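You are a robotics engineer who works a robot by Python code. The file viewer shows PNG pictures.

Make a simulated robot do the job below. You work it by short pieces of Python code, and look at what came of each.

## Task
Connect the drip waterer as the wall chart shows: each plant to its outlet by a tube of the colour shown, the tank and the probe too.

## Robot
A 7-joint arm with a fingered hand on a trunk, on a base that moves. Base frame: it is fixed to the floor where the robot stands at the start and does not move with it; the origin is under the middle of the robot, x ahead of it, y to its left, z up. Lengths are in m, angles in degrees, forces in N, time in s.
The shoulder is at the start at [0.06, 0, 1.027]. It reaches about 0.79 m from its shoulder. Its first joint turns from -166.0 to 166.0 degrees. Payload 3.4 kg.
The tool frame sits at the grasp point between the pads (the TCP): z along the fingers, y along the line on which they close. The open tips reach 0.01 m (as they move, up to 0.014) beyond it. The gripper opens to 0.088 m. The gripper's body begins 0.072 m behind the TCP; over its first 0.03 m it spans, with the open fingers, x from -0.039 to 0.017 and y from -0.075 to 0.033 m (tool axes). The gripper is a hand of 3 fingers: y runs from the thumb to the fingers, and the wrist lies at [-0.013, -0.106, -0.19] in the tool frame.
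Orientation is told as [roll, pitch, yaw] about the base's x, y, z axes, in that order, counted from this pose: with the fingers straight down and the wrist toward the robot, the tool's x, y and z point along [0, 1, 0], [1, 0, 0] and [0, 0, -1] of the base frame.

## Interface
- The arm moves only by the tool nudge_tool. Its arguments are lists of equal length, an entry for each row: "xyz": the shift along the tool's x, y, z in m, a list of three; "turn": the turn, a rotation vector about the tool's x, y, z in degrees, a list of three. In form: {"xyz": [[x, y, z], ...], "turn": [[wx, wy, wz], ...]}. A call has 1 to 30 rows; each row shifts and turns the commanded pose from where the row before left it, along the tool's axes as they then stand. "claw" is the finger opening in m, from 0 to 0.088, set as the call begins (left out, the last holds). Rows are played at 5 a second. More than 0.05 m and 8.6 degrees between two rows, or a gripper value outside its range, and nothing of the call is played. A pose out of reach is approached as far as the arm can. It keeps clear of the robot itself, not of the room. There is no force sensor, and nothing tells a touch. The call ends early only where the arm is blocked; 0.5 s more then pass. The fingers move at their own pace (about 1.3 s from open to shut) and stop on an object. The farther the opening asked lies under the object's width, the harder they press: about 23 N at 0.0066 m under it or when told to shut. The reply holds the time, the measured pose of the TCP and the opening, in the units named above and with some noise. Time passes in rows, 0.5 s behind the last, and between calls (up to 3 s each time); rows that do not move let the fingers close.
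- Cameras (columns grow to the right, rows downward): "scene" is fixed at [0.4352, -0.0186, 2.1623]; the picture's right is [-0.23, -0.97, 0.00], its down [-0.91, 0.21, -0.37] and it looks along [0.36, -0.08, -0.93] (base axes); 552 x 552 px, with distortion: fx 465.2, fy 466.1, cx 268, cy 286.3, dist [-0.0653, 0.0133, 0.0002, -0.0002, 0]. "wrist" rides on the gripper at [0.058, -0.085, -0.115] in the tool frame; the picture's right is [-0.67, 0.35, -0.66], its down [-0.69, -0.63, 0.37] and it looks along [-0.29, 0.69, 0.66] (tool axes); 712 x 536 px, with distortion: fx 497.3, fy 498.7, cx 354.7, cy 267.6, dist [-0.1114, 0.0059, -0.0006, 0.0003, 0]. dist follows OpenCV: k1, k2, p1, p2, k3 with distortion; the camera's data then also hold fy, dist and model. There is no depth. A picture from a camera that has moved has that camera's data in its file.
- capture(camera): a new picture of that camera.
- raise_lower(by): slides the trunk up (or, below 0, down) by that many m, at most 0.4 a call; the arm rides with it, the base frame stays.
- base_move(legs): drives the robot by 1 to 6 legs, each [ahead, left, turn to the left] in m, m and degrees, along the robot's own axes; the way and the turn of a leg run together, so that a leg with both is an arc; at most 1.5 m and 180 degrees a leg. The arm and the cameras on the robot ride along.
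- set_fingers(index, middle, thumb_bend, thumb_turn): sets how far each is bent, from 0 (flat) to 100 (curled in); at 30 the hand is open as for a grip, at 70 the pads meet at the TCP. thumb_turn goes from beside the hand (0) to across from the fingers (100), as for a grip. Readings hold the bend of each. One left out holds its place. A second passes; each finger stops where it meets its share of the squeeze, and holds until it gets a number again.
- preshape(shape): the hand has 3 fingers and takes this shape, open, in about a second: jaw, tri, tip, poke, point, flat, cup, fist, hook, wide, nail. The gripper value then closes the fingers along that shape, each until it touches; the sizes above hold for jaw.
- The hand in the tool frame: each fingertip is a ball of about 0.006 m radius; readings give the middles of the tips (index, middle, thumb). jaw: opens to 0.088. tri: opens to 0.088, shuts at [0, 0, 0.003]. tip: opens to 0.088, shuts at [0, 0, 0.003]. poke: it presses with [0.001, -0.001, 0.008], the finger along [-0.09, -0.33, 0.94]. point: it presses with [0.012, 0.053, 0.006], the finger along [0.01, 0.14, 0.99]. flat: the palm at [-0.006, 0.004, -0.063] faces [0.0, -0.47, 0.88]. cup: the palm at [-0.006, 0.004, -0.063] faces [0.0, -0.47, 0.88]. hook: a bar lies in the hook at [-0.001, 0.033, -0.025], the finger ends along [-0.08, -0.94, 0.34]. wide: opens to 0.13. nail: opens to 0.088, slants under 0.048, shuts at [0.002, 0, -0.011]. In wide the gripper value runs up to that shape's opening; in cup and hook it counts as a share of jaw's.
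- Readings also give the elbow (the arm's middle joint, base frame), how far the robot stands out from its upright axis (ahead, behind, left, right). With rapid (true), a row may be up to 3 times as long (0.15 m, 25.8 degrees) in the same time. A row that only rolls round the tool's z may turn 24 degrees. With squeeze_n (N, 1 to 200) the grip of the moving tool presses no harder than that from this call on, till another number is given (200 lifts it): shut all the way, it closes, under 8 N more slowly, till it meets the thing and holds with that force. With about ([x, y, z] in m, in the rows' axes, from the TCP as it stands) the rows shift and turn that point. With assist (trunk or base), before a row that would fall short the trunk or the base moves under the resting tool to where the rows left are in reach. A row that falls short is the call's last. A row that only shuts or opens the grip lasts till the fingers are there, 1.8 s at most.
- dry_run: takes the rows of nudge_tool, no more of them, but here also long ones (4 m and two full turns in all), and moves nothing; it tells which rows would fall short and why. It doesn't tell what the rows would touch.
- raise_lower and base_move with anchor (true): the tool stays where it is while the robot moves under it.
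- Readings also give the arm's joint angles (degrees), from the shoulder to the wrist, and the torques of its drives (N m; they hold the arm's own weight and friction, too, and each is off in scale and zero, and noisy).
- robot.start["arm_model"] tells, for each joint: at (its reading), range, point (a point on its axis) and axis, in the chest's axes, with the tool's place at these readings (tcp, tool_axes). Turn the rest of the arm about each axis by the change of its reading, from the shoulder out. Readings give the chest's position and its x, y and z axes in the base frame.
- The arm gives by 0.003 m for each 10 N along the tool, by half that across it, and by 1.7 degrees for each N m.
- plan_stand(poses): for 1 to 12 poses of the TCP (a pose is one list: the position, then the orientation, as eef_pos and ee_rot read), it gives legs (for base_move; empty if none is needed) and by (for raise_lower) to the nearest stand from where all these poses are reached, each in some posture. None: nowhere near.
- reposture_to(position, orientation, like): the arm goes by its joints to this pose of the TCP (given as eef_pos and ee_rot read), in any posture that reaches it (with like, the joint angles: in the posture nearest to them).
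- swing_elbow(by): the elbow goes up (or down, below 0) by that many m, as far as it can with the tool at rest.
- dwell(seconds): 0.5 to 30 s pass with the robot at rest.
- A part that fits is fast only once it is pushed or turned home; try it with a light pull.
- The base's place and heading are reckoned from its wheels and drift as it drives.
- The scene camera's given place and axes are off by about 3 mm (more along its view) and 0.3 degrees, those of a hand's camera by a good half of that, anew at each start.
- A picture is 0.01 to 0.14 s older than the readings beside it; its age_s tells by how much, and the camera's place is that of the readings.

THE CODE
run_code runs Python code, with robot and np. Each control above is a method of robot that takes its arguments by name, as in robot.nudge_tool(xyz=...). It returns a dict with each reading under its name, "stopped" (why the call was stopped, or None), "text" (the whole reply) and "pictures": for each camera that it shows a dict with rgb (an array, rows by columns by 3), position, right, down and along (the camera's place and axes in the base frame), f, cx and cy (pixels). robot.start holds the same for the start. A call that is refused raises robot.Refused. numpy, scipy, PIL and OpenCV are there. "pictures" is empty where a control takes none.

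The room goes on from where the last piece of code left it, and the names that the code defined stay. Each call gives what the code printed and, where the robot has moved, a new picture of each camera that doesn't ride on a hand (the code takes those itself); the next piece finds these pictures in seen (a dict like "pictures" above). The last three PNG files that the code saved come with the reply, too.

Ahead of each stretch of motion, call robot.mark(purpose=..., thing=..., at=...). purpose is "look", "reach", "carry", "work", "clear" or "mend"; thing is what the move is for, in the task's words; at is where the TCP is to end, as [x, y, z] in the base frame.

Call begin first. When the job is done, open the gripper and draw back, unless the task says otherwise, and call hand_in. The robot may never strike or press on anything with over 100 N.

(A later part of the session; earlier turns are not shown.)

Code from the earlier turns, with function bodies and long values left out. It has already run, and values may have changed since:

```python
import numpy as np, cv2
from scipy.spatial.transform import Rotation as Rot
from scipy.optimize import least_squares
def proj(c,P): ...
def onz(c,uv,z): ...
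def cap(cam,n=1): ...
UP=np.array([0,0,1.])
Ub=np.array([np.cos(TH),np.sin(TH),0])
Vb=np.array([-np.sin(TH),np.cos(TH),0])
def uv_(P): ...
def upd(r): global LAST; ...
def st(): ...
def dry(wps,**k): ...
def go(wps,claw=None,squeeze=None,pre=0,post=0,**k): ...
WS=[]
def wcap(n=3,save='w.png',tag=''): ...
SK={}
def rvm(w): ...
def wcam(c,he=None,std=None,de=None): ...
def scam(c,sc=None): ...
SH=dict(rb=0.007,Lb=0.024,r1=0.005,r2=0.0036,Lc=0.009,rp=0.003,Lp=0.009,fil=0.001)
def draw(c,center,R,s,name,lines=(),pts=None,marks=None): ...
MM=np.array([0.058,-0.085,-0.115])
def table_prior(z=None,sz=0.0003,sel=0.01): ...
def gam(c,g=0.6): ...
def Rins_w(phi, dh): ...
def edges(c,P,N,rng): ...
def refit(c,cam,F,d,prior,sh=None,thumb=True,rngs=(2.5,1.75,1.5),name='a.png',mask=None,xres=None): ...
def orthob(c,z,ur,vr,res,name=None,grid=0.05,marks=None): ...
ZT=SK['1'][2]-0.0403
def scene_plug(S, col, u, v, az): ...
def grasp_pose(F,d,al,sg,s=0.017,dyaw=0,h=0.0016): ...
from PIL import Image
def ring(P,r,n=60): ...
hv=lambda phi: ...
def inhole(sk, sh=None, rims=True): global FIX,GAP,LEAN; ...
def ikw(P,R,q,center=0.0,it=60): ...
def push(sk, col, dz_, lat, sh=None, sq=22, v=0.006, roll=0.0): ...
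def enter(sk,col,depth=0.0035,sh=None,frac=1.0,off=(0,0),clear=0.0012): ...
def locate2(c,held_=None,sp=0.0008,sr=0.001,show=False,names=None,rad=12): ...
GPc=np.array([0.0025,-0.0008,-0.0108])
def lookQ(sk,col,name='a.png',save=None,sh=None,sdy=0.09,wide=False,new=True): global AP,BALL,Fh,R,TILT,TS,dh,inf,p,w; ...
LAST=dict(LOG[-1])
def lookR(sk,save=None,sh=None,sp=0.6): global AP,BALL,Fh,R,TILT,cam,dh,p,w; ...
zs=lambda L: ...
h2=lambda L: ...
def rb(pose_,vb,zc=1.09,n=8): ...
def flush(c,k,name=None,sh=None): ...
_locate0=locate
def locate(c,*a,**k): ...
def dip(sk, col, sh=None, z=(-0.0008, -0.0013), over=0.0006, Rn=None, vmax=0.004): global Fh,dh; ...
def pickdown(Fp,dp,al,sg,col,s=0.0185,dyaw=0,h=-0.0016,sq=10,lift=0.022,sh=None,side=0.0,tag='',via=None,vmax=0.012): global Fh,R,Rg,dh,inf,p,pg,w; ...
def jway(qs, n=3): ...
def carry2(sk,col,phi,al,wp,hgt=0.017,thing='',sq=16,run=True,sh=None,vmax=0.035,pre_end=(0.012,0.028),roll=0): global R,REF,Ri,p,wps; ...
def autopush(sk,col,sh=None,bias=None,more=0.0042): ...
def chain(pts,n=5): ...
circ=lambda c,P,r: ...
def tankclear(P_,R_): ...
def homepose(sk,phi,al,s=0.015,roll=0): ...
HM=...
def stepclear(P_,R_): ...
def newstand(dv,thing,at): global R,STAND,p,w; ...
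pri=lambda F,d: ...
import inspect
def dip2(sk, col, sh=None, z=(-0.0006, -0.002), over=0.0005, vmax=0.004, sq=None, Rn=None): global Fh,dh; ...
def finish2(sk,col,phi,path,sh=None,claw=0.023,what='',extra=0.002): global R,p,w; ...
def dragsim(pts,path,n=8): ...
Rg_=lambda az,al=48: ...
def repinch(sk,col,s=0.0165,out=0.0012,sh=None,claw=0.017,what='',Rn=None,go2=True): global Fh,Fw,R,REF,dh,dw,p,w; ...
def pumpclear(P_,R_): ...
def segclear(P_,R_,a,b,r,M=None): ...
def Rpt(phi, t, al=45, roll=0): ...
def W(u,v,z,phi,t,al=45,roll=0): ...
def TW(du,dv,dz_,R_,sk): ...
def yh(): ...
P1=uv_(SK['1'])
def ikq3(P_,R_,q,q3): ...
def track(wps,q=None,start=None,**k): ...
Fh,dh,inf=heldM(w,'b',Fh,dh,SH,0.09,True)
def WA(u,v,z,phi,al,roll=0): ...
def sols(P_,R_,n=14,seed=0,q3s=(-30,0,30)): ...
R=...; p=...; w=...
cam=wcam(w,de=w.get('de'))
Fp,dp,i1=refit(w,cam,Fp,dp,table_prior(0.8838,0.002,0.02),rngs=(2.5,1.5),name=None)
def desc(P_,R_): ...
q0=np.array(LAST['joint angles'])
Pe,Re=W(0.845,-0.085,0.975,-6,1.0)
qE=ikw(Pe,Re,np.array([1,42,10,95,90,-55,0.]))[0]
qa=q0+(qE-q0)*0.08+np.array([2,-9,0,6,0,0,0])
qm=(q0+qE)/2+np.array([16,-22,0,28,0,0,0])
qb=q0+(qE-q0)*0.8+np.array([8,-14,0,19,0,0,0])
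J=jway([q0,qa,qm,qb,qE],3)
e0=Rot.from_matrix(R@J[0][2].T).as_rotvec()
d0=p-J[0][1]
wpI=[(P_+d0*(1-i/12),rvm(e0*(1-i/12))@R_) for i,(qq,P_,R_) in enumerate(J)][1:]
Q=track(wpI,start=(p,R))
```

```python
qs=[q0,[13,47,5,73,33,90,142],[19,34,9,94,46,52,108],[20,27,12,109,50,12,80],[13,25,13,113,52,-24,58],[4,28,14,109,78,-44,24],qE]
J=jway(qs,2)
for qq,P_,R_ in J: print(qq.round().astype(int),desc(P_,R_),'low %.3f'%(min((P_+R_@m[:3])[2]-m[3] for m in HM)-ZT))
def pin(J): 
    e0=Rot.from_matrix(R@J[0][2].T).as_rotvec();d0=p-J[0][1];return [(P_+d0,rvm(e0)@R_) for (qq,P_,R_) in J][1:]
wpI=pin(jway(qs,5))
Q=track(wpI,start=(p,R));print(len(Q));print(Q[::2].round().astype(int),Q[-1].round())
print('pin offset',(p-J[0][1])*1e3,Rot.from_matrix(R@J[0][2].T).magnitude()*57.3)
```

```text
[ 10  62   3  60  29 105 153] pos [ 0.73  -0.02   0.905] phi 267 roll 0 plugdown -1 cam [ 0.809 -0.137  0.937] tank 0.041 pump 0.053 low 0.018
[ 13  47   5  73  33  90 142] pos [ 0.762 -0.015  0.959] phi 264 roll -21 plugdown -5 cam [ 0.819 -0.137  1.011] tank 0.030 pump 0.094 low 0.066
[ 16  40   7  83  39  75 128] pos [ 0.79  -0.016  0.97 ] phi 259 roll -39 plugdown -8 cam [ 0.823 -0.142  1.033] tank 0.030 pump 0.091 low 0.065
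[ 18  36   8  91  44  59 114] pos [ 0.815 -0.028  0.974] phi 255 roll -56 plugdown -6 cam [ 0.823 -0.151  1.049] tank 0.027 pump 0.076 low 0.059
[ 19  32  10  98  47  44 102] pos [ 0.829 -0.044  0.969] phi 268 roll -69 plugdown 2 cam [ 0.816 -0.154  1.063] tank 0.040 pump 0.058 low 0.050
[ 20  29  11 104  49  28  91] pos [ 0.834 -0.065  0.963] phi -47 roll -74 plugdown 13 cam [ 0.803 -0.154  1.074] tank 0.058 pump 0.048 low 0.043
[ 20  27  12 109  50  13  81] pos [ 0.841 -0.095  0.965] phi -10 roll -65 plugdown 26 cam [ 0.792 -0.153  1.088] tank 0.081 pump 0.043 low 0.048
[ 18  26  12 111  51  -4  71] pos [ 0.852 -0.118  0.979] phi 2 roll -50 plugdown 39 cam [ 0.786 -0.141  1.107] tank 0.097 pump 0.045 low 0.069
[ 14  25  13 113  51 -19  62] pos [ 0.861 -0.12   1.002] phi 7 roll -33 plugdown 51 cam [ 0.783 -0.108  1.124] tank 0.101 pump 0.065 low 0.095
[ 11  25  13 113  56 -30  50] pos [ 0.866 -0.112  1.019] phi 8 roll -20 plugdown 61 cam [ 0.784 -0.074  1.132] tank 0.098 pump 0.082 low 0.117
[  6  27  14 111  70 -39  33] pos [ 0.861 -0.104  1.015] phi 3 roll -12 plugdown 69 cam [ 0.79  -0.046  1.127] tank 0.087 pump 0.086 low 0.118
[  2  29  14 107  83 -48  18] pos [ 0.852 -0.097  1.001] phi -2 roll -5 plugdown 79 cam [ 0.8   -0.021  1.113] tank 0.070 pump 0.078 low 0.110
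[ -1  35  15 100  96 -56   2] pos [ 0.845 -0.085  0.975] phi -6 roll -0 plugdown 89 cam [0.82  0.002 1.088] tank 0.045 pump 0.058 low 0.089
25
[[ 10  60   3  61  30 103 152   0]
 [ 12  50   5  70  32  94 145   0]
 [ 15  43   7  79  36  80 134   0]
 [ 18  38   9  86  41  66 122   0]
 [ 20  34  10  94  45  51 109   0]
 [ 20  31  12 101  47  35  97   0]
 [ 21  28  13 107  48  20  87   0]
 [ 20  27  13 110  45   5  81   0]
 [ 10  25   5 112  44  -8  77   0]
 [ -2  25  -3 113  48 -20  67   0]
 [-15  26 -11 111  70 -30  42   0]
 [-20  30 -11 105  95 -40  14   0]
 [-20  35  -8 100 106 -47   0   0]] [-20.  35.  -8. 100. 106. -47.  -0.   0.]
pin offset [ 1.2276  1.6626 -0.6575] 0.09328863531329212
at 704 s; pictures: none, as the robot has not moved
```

```python
wpI2=wpI[:-2]+[W(0.85,-0.087,0.98,-6,1.0),W(0.868,-0.081,0.957,-6,1.0)]
r=dry(wpI2,start=(p,R))
if 'every row' in r['text']:
    robot.mark(purpose='carry',thing='blue tube, left plug to pump IN',at=list(map(float,SK['IN']+UP*0.018)))
    go(wpI2,start=(p,R),claw=0.0,squeeze=14);st();lookQ('IN','b',save='w.png',wide=True);REF=dict(LAST)
```

```text
26 rows: every row is in reach
fingertips at the last pose, as now bent (base frame): [[0.868, 0.052, 0.958], [0.834, 0.063, 0.977], [0.865, 0.073, 0.959]]
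t 709.8 uvz [ 0.8712 -0.0863  0.9484] rpy [45.0, -0.1, -86.7] gap 0.0084 q [-16.1, 40.1, -4.2, 93.4, 105.5, -48.7, -0.6] elb [ 0.4956 -0.0112  1.2618]
   tips [[0.0028, 0.0107, -0.0104], [-0.0071, -0.0017, -0.0489], [0.002, -0.0104, -0.012]] bend [74.0, 100.0, 50.0, 100.0] tq [1.4, -11.35, -1.25, -4.55, -0.49, -0.2, 0.01]
held al 59.2 dy -0.080 s -16.3 out 0.8 n 52 med 0.11 scores [58, 58, 57, 57, 56, 56, 55, 39, -1] x idx 2.8 thumb 2.0
   sd [0.2 0.1 0.3] tip-sock [-36.3   6.4  13.7] ball [-37.    6.2  16.4] tilt [14.5  3. ] axis at pinch [-42.7   5.   38.1] t 709.8
at 710 s; pictures: scene, w.png, a.png
```

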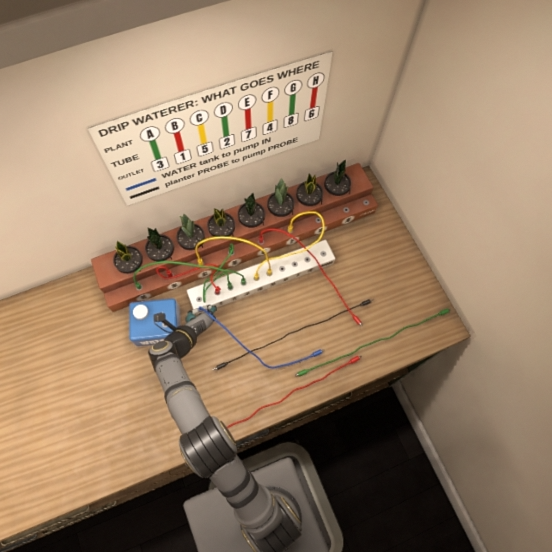

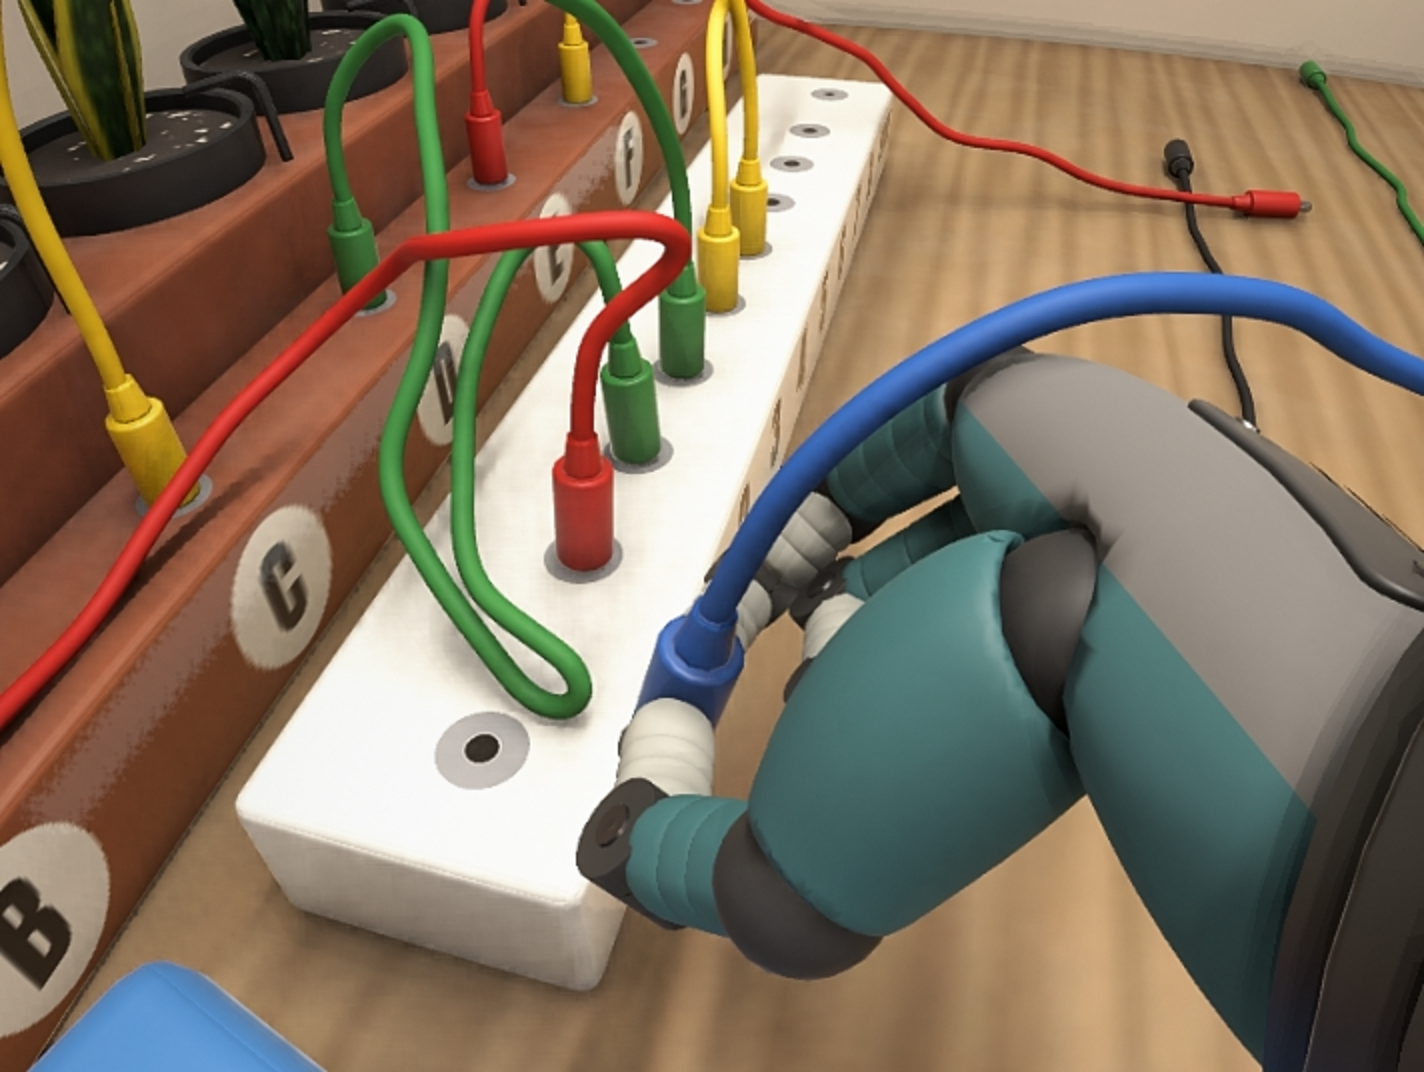

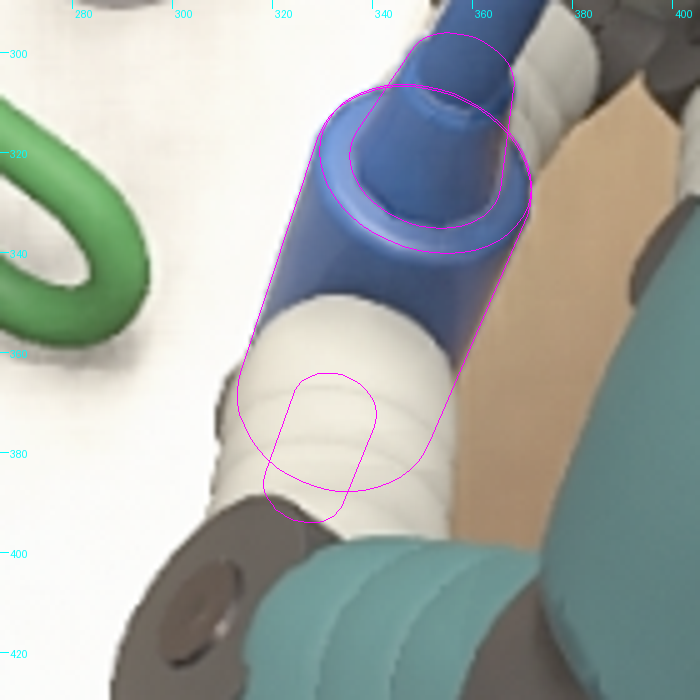

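```python
Ri=Rins_w(-8,np.array([dh[0],dh[1]*0.6,dh[2]])/np.linalg.norm([dh[0],dh[1]*0.6,dh[2]]));tipT=Fh+dh*SH['Lp']
wps=[TW(-0.018,0.004,0.009,Ri,'IN'),TW(0,0,0.004,Ri,'IN')];Ph=wps[-1][0]-UP*0.013
print(tankclear(Ph,Ri),segclear(Ph,Ri,P1,P1+[0,0,0.02],0.0065),pumpclear(Ph,Ri)[0])
go(wps,start=(p,R),vmax=0.012,wmax=5);st();lookQ('IN','b',save='w.png',wide=True);REF=dict(LAST)
```

```text
(np.float64(0.019149105716305945), np.float64(0.0775187600398194)) 0.0105 0.0093
t 711.6 uvz [ 0.9112 -0.0914  0.9384] rpy [30.9, -2.7, -83.7] gap 0.0084 q [-8.6, 51.3, 2.9, 69.8, 118.9, -57.3, -32.4] elb [ 0.5297 -0.0235  1.2209]
   tips [[0.0028, 0.0107, -0.0104], [-0.0071, -0.0017, -0.0489], [0.002, -0.0104, -0.012]] bend [74.0, 100.0, 50.0, 100.0] tq [1.21, -13.02, -0.77, -4.89, -0.56, -0.02, -0.03]
held al 58.7 dy -0.082 s -16.3 out 0.7 n 48 med 0.29 scores [48, 47, 46, 46, 46, 45, 44, 44, 43] x idx 2.8 thumb 2.0
   sd [0.3 0.3 0.4] tip-sock [-1.2  0.   3.6] ball [-1.2 -0.1  6.4] tilt [-0.2  1.9] axis at pinch [-1.1 -0.8 28.9] t 711.6
at 712 s; pictures: scene, w.png, a.png
```

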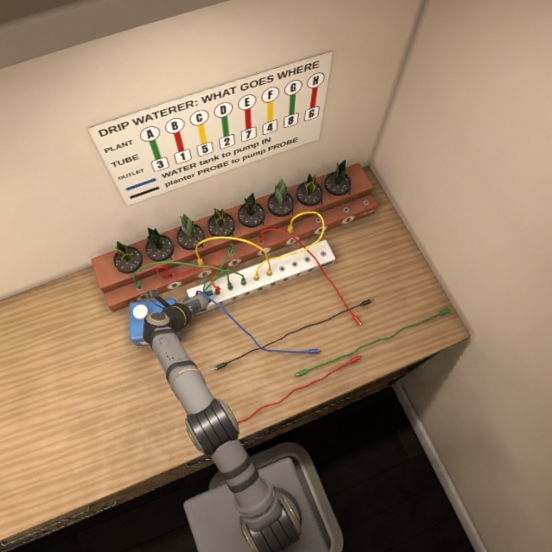

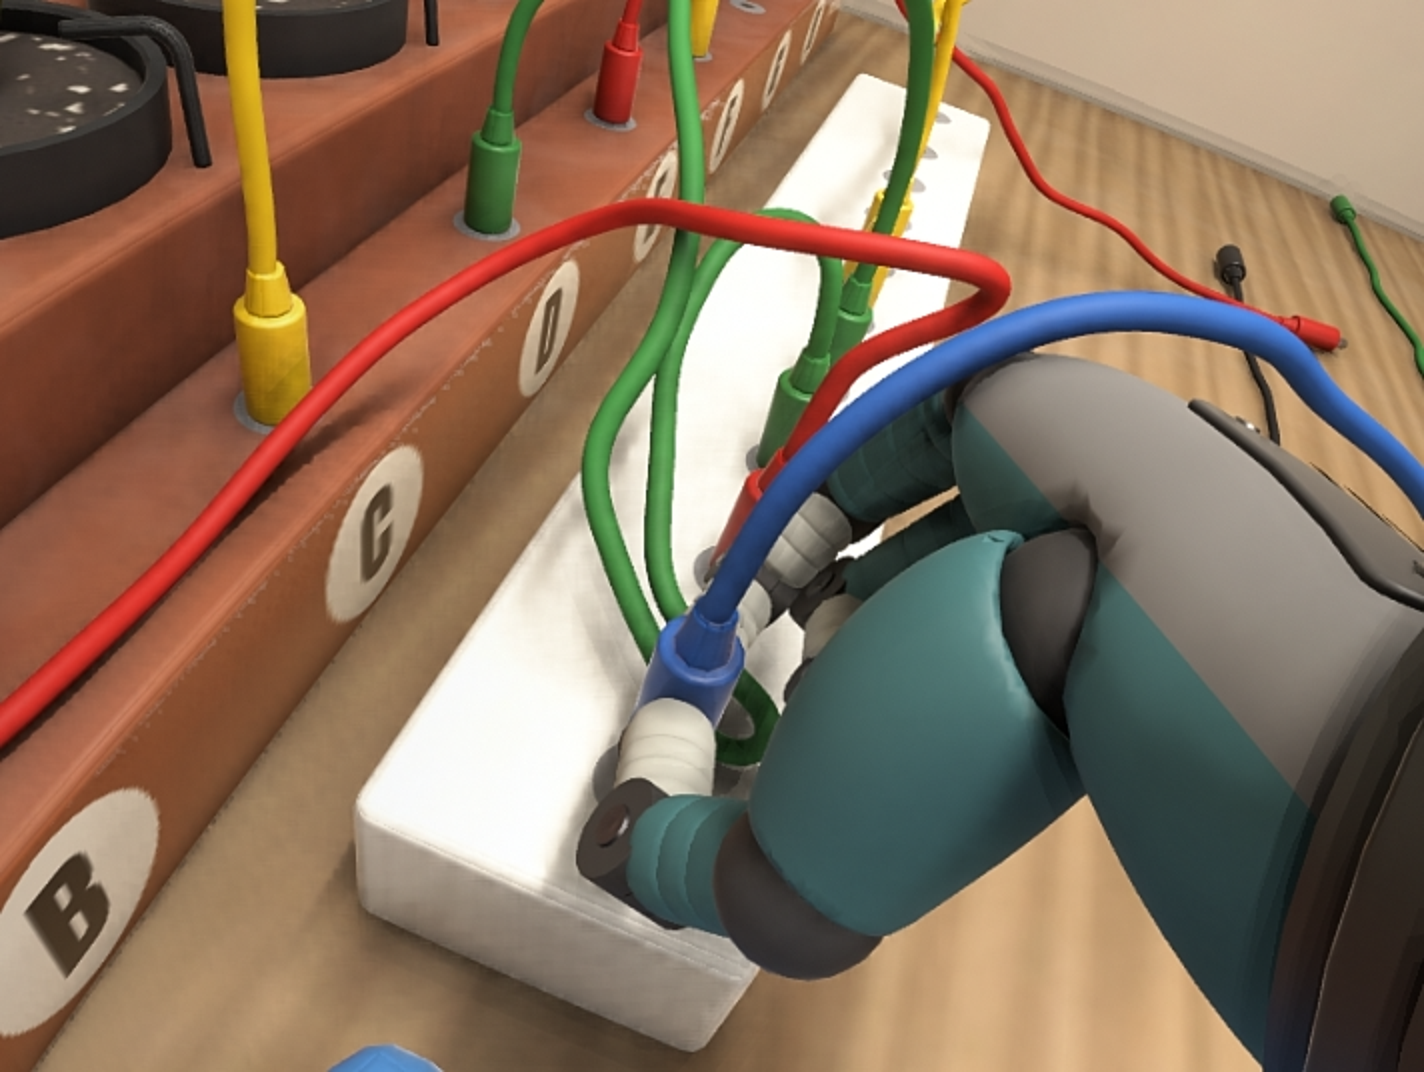

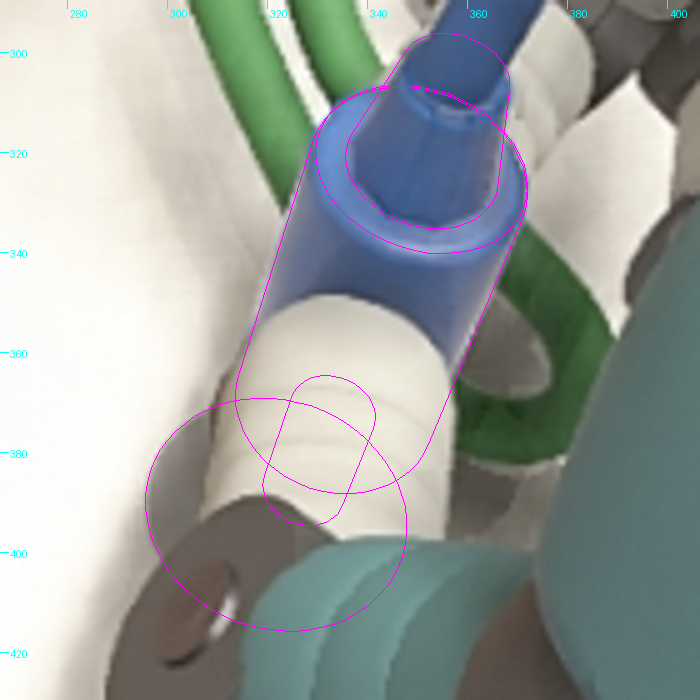

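```python
def autopush2(sk,col,sh=None,more=0.0078,yb=0.002,sq=23):
    if 0.002<GAP<0.0078 and np.abs(LEAN).max()<8 and np.linalg.norm(BALL[:2])<0.002:
        push(sk,col,GAP+more,FIX*0.7-yh()*yb,sh=sh,sq=sq);st()
robot.mark(purpose='work',thing='blue tube plug into pump IN',at=list(map(float,SK['IN']+UP*0.016)))
enter('IN','b',depth=0.004,clear=0.0015);autopush2('IN','b')
```

```text
force [-0.5 -0.9 -1.2]
held al 55.9 dy -0.103 s -16.4 out 0.6 n 48 med 0.20 scores [48, 47, 46, 45, 45, 42] x idx 2.8 thumb 2.0
   sd [0.3 0.3 0.3] tip-sock [-0.9  0.7 -2.1] ball [-0.7  0.7  0.7] tilt [-2.6  1.6] axis at pinch [ 0.3  0.1 23.3] t 712.7
   in hole: gap 6.5 lean [ 2.2 -1.1] fix [-1.   0.5] {'n': 47, 'med': 0.26, 'dl': np.float64(0.03)}
force [ -0.2   2.6 -12.8]
held al 58.5 dy -0.091 s -13.9 out 0.7 n 53 med 0.17 scores [56, 53, 52, 33, 31, 31] x idx 2.9 thumb 3.1
   sd [0.3 0.3 0.3] tip-sock [-0.6  1.2 -8.3] ball [-0.6  1.2 -5.5] tilt [0.1 0.5] axis at pinch [-0.6  1.  14.6] t 714.2
   in hole: gap -0.1 lean [-0.4  0. ] fix [ 0.1 -0. ] {'n': 50, 'med': 0.19, 'dl': np.float64(0.03)}
t 714.2 uvz [ 0.9105 -0.0901  0.9221] rpy [31.6, -4.8, -83.9] gap 0.0094 q [-10.0, 54.1, 1.7, 69.1, 116.6, -57.4, -29.4] elb [ 0.5346 -0.0193  1.2123]
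   tips [[0.0029, 0.01, -0.0116], [-0.0071, -0.0017, -0.0489], [0.0031, -0.0108, -0.0113]] bend [74.0, 100.0, 50.0, 100.0] tq [-0.48, -5.9, 1.61, 0.1, 1.21, 0.82, -0.2]
at 714 s; pictures: scene, a.png
```

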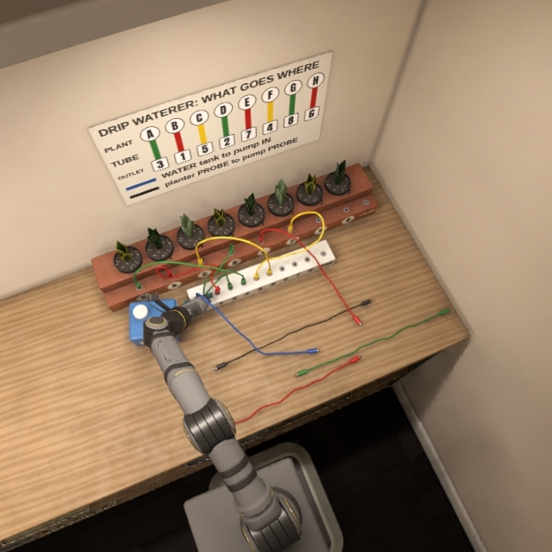

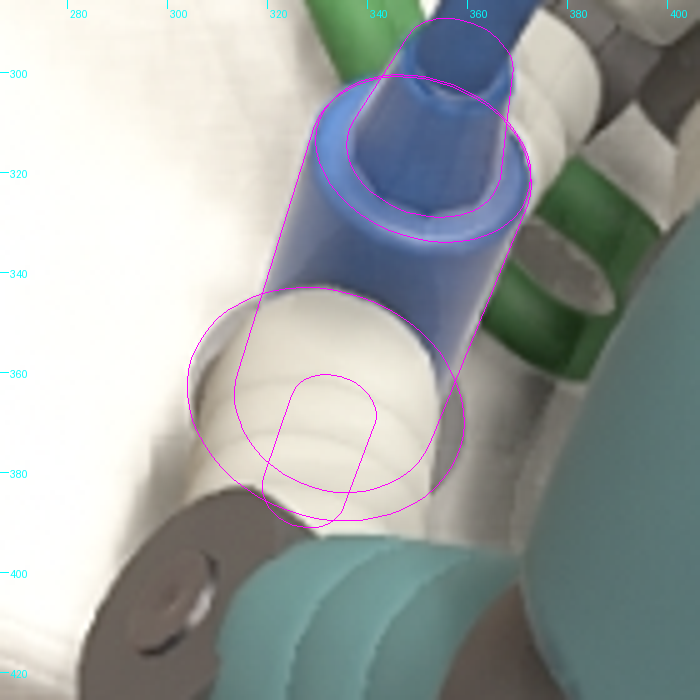

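```python
g0=GAP;push('IN','b',0.002,np.zeros(3),sq=24)
path=[(0.02,0.004,0),(0.05,0.022,0.018),(0.10,0.05,0.06)];h=hv(-8)
print([np.round(tankclear(p+UP*0.008-h*a[0]+UP*a[1]+np.cross(UP,h)*a[2],R)[0],3) for a in path])
if GAP>g0-0.0009 and min(tankclear(p+UP*0.008-h*a[0]+UP*a[1]+np.cross(UP,h)*a[2],R)[0] for a in path)>0.01:
    if finish2('IN','b',-8,path,what='blue tube plug in pump IN',claw=0.021):
        flush(w,'IN','b.png');flush(w,'1');flush(w,'2')
```

```text
force [ -1.1   4.  -13.5]
held al 58.6 dy -0.091 s -14.1 out 0.8 n 51 med 0.21 scores [51, 51, 50, 49, 29, 28] x idx 2.9 thumb 2.9
   sd [0.3 0.3 0.3] tip-sock [ -0.4   0.8 -10.3] ball [-0.4  0.8 -7.5] tilt [0.2 0.4] axis at pinch [-0.5  0.6 12.8] t 714.8
   in hole: gap -1.7 lean [-0.5  0.1] fix [ 0.1 -0. ] {'n': 53, 'med': 0.25, 'dl': np.float64(0.01)}
[np.float64(0.021), np.float64(0.013), np.float64(0.028)]
at 715 s; pictures: scene, a.png
```

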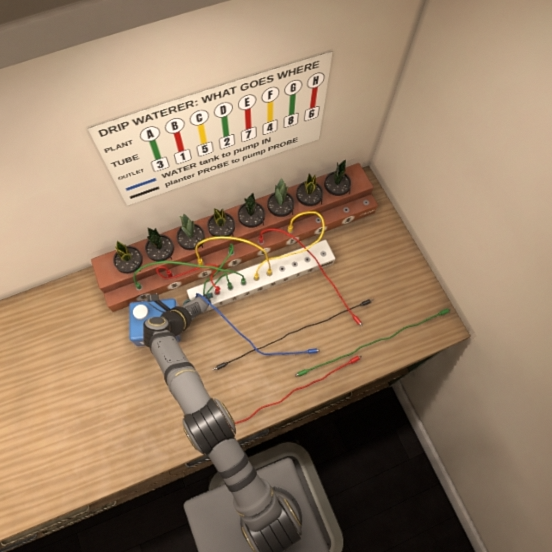

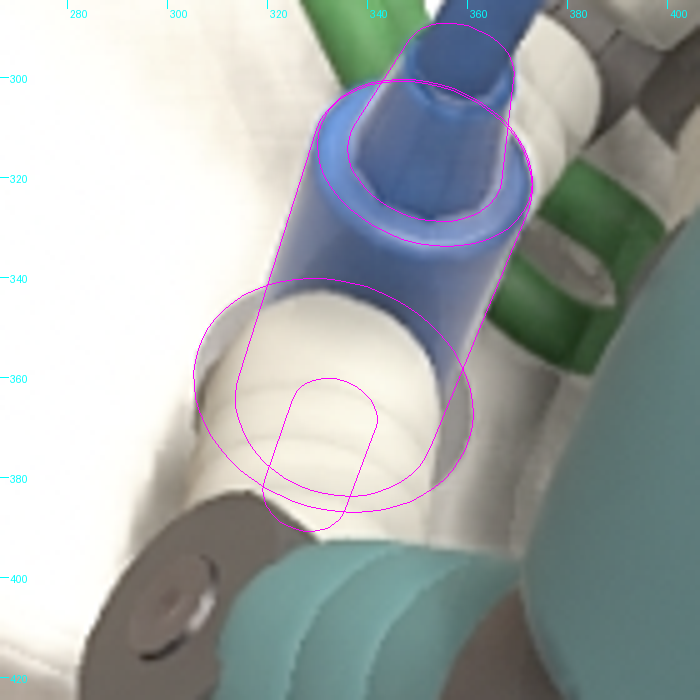

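```python
g0=GAP;push('IN','b',0.0015,np.zeros(3),sq=24)
if GAP>g0-0.0009:
    if finish2('IN','b',-8,path,what='blue tube plug in pump IN',claw=0.021):
        flush(w,'IN','b.png');flush(w,'1');flush(w,'2')
```

```text
force [ -0.5   3.9 -14.7]
held al 58.4 dy -0.093 s -13.6 out -0.0 n 50 med 0.20 scores [49, 46, 45, 42, 32, 30] x idx 2.9 thumb 4.8
   sd [0.3 0.3 0.3] tip-sock [-0.5  1.8 -9.3] ball [-0.5  1.8 -6.5] tilt [0.1 0.6] axis at pinch [-0.6  1.6 13.3] t 715.3
   in hole: gap -1.6 lean [-0.4  0.1] fix [ 0.1 -0. ] {'n': 57, 'med': 0.25, 'dl': np.float64(0.02)}
pull [-1.4  3.2  1.2]
held al 58.8 dy -0.088 s -14.8 out 0.8 n 52 med 0.18 scores [49, 48, 48, 47, 47, 25] x idx 2.5 thumb 3.1
   sd [0.2 0.3 0.3] tip-sock [ -0.3   0.3 -10.7] ball [-0.3  0.3 -7.9] tilt [0.  0.4] axis at pinch [-0.3  0.2 13.1] t 716.2
   in hole: gap -1.9 lean [-0.2 -0.3] fix [0.  0.1] {'n': 46, 'med': 0.2, 'dl': np.float64(0.02)}
t 719.3 uvz [ 0.8181 -0.0141  0.974 ] rpy [31.4, -4.6, -83.8] gap 0.0215 q [-18.6, 34.3, 5.5, 93.1, 117.5, -64.9, -19.4] elb [0.4747 0.     1.2821]
   tips [[0.0028, 0.0162, -0.0103], [-0.007, -0.0037, -0.0398], [0.0014, -0.0176, -0.0104]] bend [71.0, 93.0, 50.0, 100.0] tq [0.98, -11.4, -0.24, -4.28, -0.38, -0.34, -0.06]
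de [-0.98 -0.25 -0.1  -0.    0.28 -0.84] ['7', '8', 'pr'] res [ -0.5   0.6  10.6 -10.4  -0.3   0.5]
standing: gap 0.1 tilt [ 2.  -4.6] rear [-1.   1.8 24.3] 89 0.21 [0.31 0.38 0.39 1.15 0.32]
IN ring off [-0.3 -0.2] r 8.9 40 | gap -0.3 tilt [-0.5 -0.5] 81 0.16
1 ring off [-0.2 -0.4] r 8.9 40 | gap 1.0 tilt [1.  0.4] 37 0.48
2 ring off [-0.3 -0.4] r 8.7 31 | gap 0.9 tilt [-2.  -0.9] 63 0.21
at 719 s; pictures: scene, w.png, a.png, b.png
```

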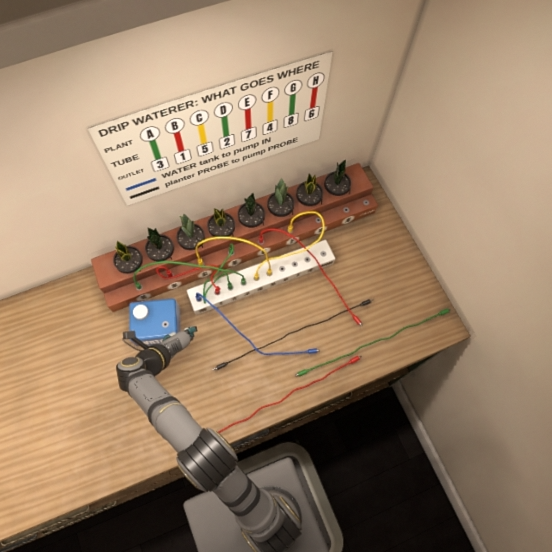

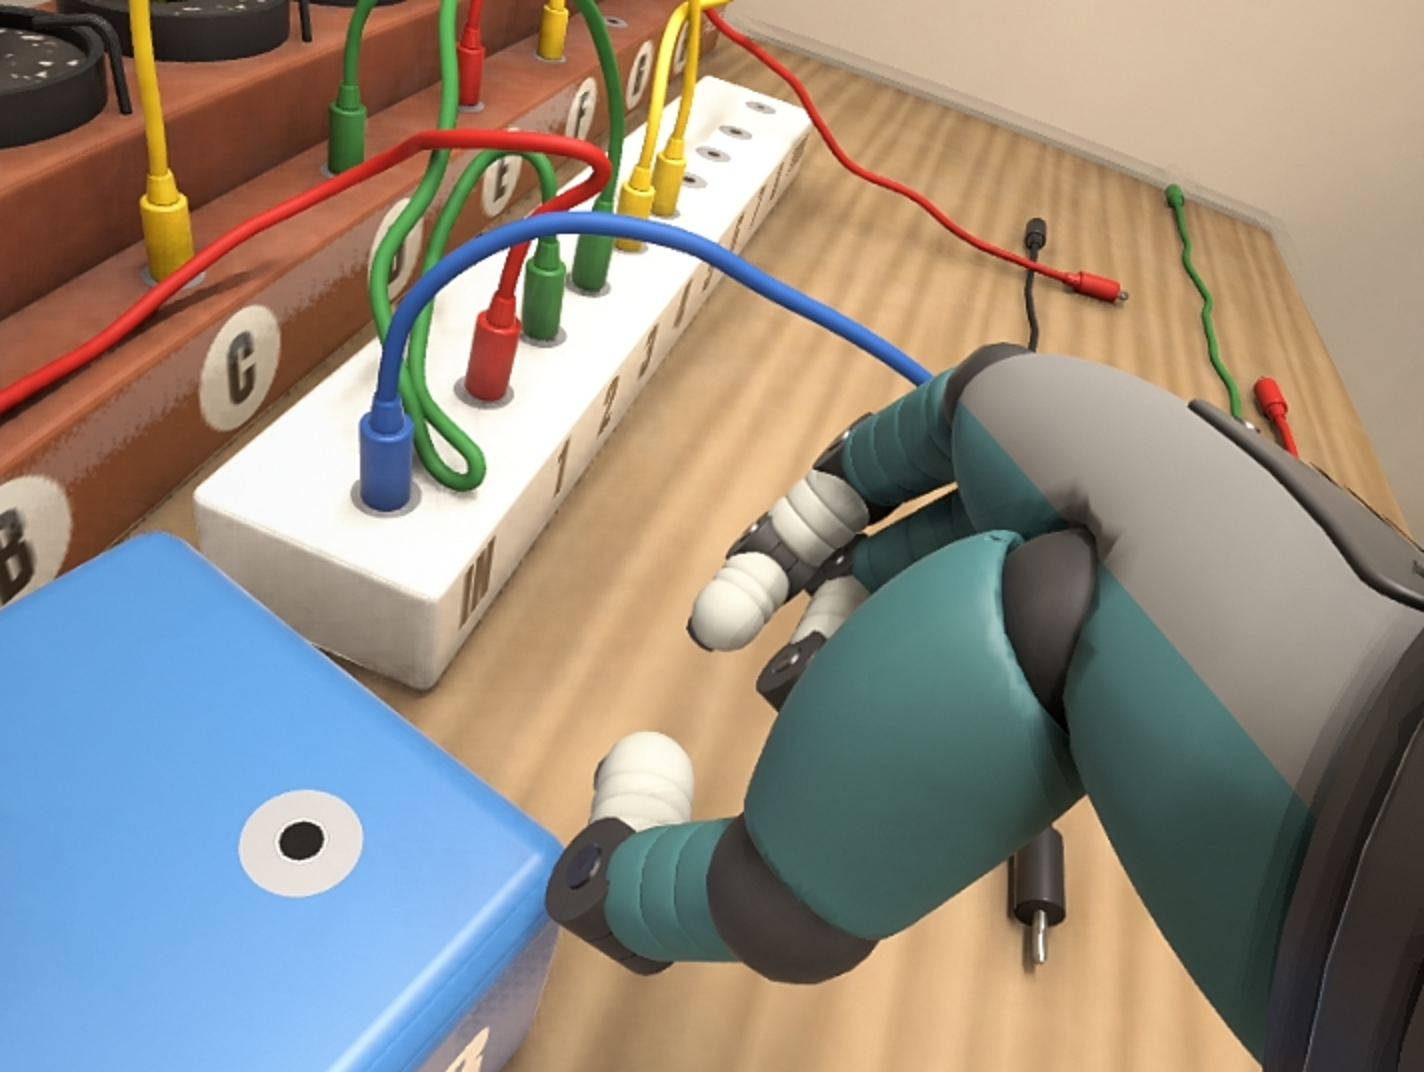

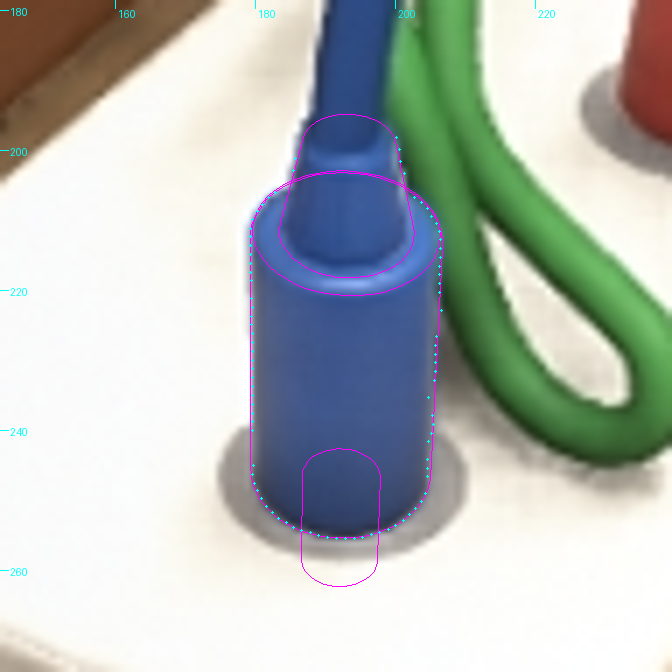

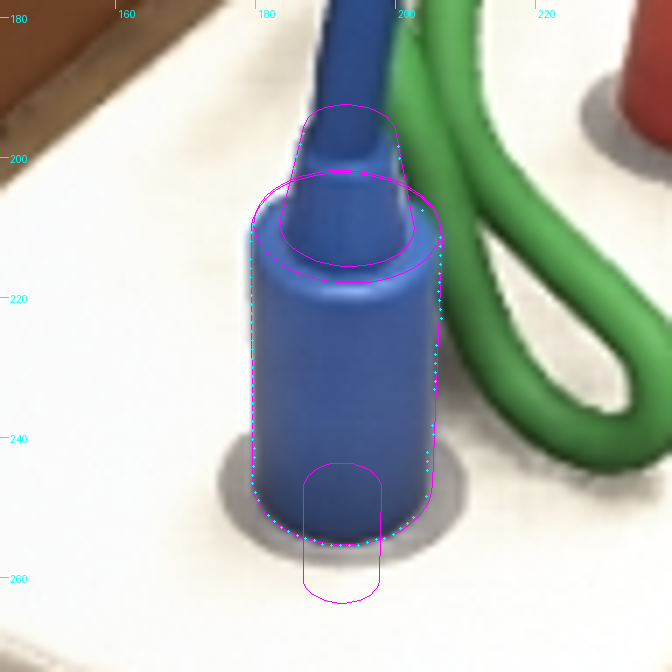

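```python
w=wcap(n=6,tag='IN clear2',save=None);p,R=locate2(w);WT=w
ims=[]
sel=[c for c in WS if c.get('tag') in ('blue mid','IN Q','IN clear2') and 'de' in c]
for c in sel:
    print('--',c['tag'])
    for k in '123':
        try: flush(c,k)
        except Exception as e: print(k,'x')
cam=wcam(w,de=w['de']);row=[]
for c in (sel[1],sel[-1]):
    cam=wcam(c,de=c['de'])
    for k in '12': row.append(np.array(draw(gam(c,0.8),proj(cam,SK[k]+UP*0.008),28,7,None,[proj(cam,ring(SK[k],0.00645))])))
Image.fromarray(np.concatenate([np.concatenate(row[:2],1),np.concatenate(row[2:],1)],0)).save('a.png')
```

```text
de [-0.99 -0.25 -0.11  0.01  0.28 -0.87] ['7', '8', 'pr'] res [ -0.6   0.6  10.6 -10.4  -0.3   0.5]
-- blue mid
1 ring off [-0.7 -0. ] r 8.9 40 | gap 0.1 tilt [-0.3  1.1] 77 0.24
2 ring off [-0.6 -0. ] r 9.0 40 | gap -0.3 tilt [-0.3  0.5] 74 0.22
3 ring off [-0.5  0. ] r 8.9 39 | gap 0.6 tilt [ 0.3 -0. ] 83 0.31
-- IN Q
1 ring off [-0.  -0.1] r 8.9 30 | gap 0.2 tilt [-0.2 -0.1] 25 0.28
2 ring off [-0. -0.] r 8.9 39 | gap -0.1 tilt [-0.9 -0. ] 68 0.32
3 ring off [ 0.  -0.3] r 9.0 39 | gap 0.4 tilt [1.5 0.5] 88 0.28
-- IN Q
1 ring off [0.1 0. ] r 8.9 20 | gap 1.0 tilt [-0.1 -0.1] 23 0.44
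2 ring off [-7.4  1.8] r 9.1 12 | gap -0.3 tilt [0.2 0.1] 23 0.41
3 ring off [ 0.4 -0.4] r 9.0 24 | gap 0.5 tilt [1.5 0.3] 66 0.29
-- IN Q
1 ring off [-0. -0.] r 8.9 39 | gap 0.7 tilt [-0.2 -0. ] 27 0.39
2 ring off [ 0.5 -0.2] r 9.4 32 | gap 0.6 tilt [-2.  -0.9] 71 0.33
3 ring off [-0.1 -0. ] r 8.8 36 | gap 0.9 tilt [0.8 0.2] 69 0.4
-- IN Q
1 ring off [0.1 0.1] r 8.9 19 | gap 0.2 tilt [-0.  -0.1] 15 0.38
2 ring off [-0.2  0.3] r 9.1 20 | gap 0.5 tilt [-0.4 -0. ] 23 0.47
3 ring off [-0.4  1.9] r 7.8 19 | gap -0.1 tilt [ 0.3 -0. ] 28 0.32
-- IN Q
1 ring off [ 0.2 -0.5] r 8.8 17 | gap -0.4 tilt [-0.2  0. ] 19 0.41
2 ring off [-0.6  1. ] r 8.9 19 | gap 0.5 tilt [-0.1 -0. ] 23 0.23
3 ring off [ 0.4 -1. ] r 9.0 9 | gap 0.2 tilt [0.4 0. ] 31 0.39
-- IN Q
1 ring off [-0.3 -0.2] r 9.1 26 | gap -1.1 tilt [-0.2 -0. ] 27 0.5
2 ring off [-0.2 -0.8] r 9.4 27 | gap 0.7 tilt [-0.8  0. ] 13 0.19
3 ring off [ 0.2 -0.4] r 8.9 15 | gap 0.4 tilt [ 0.7 -0. ] 37 0.21
-- IN Q
1 ring off [-0.5 -0.1] r 9.4 24 | gap 1.7 tilt [-0.   0.2] 39 0.4
2 ring off [-0.2 -1. ] r 9.5 26 | gap -0.1 tilt [0.3 0. ] 26 0.25
3 ring off [0.4 0.2] r 9.0 14 | gap 0.7 tilt [ 0. -0.] 28 0.51
-- IN Q
1 ring off [-0.4 -0.2] r 9.4 24 | gap 1.7 tilt [0.1 0.2] 36 0.34
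2 ring off [-0.1 -0.8] r 9.4 21 | gap 0.1 tilt [-0.5  0. ] 17 0.29
3 ring off [0.4 0.2] r 9.0 15 | gap 1.1 tilt [ 1. -0.] 38 0.25
-- IN Q
1 ring off [-0.2  0.1] r 9.1 22 | gap 1.7 tilt [0.5 0. ] 27 0.62
2 ring off [-0.1 -0.7] r 9.3 29 | gap -0.1 tilt [-0.5 -0. ] 21 0.63
3 ring off [0.1 0.2] r 8.8 14 | gap 0.7 tilt [ 0.8 -0. ] 43 0.28
-- IN clear2
1 ring off [-0.3 -0.4] r 8.9 40 | gap 1.0 tilt [1.1 0.4] 36 0.41
2 ring off [-0.2 -0.5] r 8.8 34 | gap 0.9 tilt [-2.  -0.8] 65 0.22
3 ring off [-0.3 -0.5] r 8.6 39 | gap 1.0 tilt [0.9 0.2] 70 0.39
at 719 s; pictures: a.png
```

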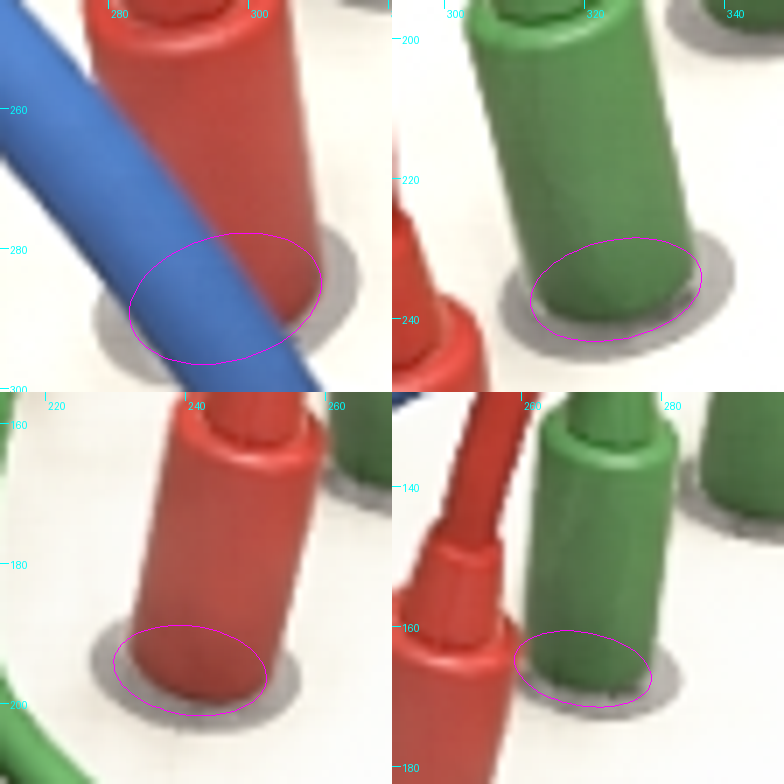

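```python
def fitring(c,P,r=0.009,freez=False,rngs=(9,4,2)):
    cam=wcam(c,de=c['de']);a=np.linspace(0,2*np.pi,90,endpoint=False);E2=np.c_[np.cos(a),np.sin(a),0*a];P=P.copy();rr=r
    for rng in rngs:
        Pq=proj(cam,P+E2*rr);N=proj(cam,P+E2*(rr+0.001))-Pq;T=np.gradient(Pq,axis=0);n_=np.c_[T[:,1],-T[:,0]];n_/=np.linalg.norm(n_,axis=1)[:,None];n_*=np.sign((n_*N).sum(1))[:,None]
        E_,b,ok=edges(c,Pq,n_,rng);X=onz(cam,E_[ok],P[2])[:,:2]
        o=least_squares(lambda x:(np.linalg.norm(X-x[:2],axis=1)-x[2])/0.00015,np.r_[P[:2],rr],loss='soft_l1',x_scale=1e-3);P[:2]=o.x[:2];rr=o.x[2]
    return P,rr,ok.sum()
cam=wcam(w,de=w['de']);P0=onz(cam,np.array([[150.3,420.5]]),0.955)[0]
Pt,rr,n=fitring(w,P0);print(uv_(SK['T']),uv_(Pt),rr,n,w['sd'])
for k in ('IN','1'): print(k,flush.__name__)
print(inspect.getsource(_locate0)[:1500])
S=scam(cap('scene',6));orthob(S,ZT+0.006,(0.56,0.80),(-0.5,-0.15),0.0004,'o.png',grid=0.05)
```

```text
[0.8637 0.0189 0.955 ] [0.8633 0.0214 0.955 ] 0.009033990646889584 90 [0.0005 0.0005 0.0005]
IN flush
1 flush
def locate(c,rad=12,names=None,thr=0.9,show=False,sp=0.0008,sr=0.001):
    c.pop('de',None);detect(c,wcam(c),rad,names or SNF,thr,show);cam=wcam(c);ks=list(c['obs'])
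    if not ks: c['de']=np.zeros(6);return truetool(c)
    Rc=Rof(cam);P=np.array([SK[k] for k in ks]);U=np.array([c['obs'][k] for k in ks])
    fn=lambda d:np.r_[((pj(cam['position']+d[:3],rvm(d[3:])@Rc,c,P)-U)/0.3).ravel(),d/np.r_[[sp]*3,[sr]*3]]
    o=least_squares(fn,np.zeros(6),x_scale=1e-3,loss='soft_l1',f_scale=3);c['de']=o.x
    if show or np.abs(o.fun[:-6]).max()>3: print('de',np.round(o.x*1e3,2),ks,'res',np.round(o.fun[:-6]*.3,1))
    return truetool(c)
at 719 s; pictures: o.png
```

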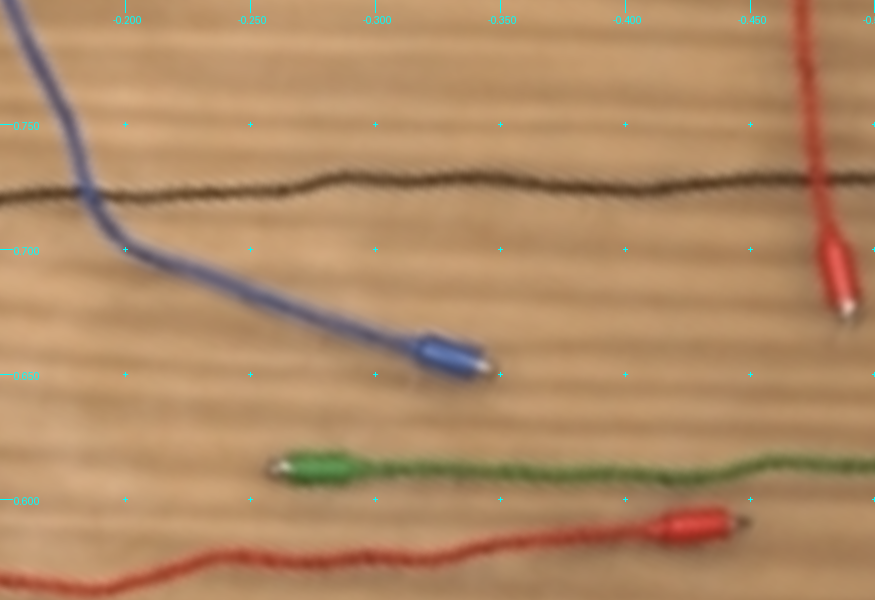

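```python
SK['T']=Pt+Ub*0.0003+Vb*0.0002
Fp,dp=scene_plug(S,'b',0.657,-0.33,-108);Fp=Fp-Ub*0.003-Vb*0.001
HO=HM.copy();HO[(HO[:,1]<-0.008)&(HO[:,2]>-0.05),1]-=0.005;HO[(HO[:,1]>0.008)&(HO[:,2]>-0.05),1]+=0.006
for dy in (-12,-6,0,6,12):
    pg,Rg=grasp_pose(Fp,dp,46,-1,s=0.018,h=-0.001,dyaw=dy)
    print(dy,'g plug',segclear(pg,Rg,(0.610,-0.272,0.8865),(0.610,-0.286,0.8865),0.0065,HO),'g tube',segclear(pg,Rg,(0.610,-0.295,0.8855),(0.608,-0.40,0.883),0.0035,HO))
pg,Rg=grasp_pose(Fp,dp,46,-1,s=0.018,h=0.035);print(sols(pg,Rg))
def sols2(P_,R_,q3s=(-40,-20,0,20,40)):
    for s0 in ([0,35,0,100,-70,30,150],[0,35,0,100,80,-40,0]):
        o=[]
        for q3 in q3s:
            q,e=ikq3(P_,R_,s0,q3);o.append(q[[0,2,4,5,6]].round().astype(int).tolist())
        print('  ',o)
for phi in (20,35,50):
    for al in (45,58): print(phi,al);sols2(*homepose('T',phi,al,s=0.03))
```

```text
plug [ 0.6577 -0.3276  0.8862] az -106
-12 g plug 0.0042 g tube 0.0022
-6 g plug 0.004 g tube 0.0002
0 g plug 0.0047 g tube -0.0013
6 g plug 0.0064 g tube -0.0024
12 g plug 0.0085 g tube -0.0031
[(16, [-6, 25, -30, 130, -127, 28, 103]), (16, [23, 22, 0, 130, -124, 36, 92]), (16, [52, 25, 30, 130, -124, 45, 84])]
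20 45
   [[-52, -40, -67, 20, 171], [-36, -20, -81, 29, 177], [-19, 0, -89, 36, 178], [-3, 20, -96, 44, 177], [13, 40, -104, 53, 175]]
   [[-52, -40, 113, -20, -9], [-36, -20, 99, -29, -3], [-19, 0, 91, -36, -2], [-3, 20, 84, -44, -3], [13, 40, 76, -53, -5]]
20 58
   [[-50, -40, -30, 29, 127], [-35, -20, -51, 35, 139], [-19, 0, -64, 41, 146], [-4, 20, -75, 48, 150], [11, 40, -86, 57, 151]]
   [[-50, -40, 150, -29, -53], [-35, -20, 129, -35, -41], [-19, 0, 116, -41, -34], [-4, 20, 105, -48, -30], [11, 40, 94, -57, -28]]
35 45
   [[-47, -40, -130, 8, 220], [-31, -20, -115, 15, 197], [-13, 0, -113, 22, 188], [4, 20, -113, 28, 182], [21, 40, -115, 36, 175]]
   [[-47, -40, 50, -8, 40], [-31, -20, 65, -16, 17], [-13, 0, 67, -22, 8], [4, 20, 67, -28, 2], [21, 40, 65, -36, -5]]
35 58
   [[-47, -40, -207, -14, 290], [-31, -20, -56, 20, 131], [-15, 0, -71, 26, 139], [2, 20, -81, 33, 143], [17, 40, -90, 41, 144]]
   [[-47, -40, -27, 14, 110], [-31, -20, 124, -20, -49], [-15, 0, 109, -26, -41], [2, 20, 99, -33, -37], [17, 40, 90, -41, -36]]
50 45
   [[-41, -40, -217, 16, 294], [-24, -20, -15, -12, 82], [-7, 0, -168, 12, 229], [11, 20, -147, 15, 201], [27, 40, -134, 20, 180]]
   [[-41, -40, -37, -16, 114], [-24, -20, -15, -12, 82], [-7, 0, 12, -12, 49], [11, 20, 33, -15, 21], [27, 40, 46, -20, 0]]
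50 58
   [[-42, -40, -127, -7, 196], [-26, -20, -35, 5, 96], [-10, 0, -70, 11, 126], [7, 20, -83, 17, 132], [23, 40, -92, 26, 133]]
   [[-42, -40, 53, 7, 16], [-26, -20, 145, -5, -84], [-10, 0, 110, -11, -54], [7, 20, 97, -17, -48], [23, 40, 88, -26, -47]]
at 719 s; pictures: none, as the robot has not moved
```

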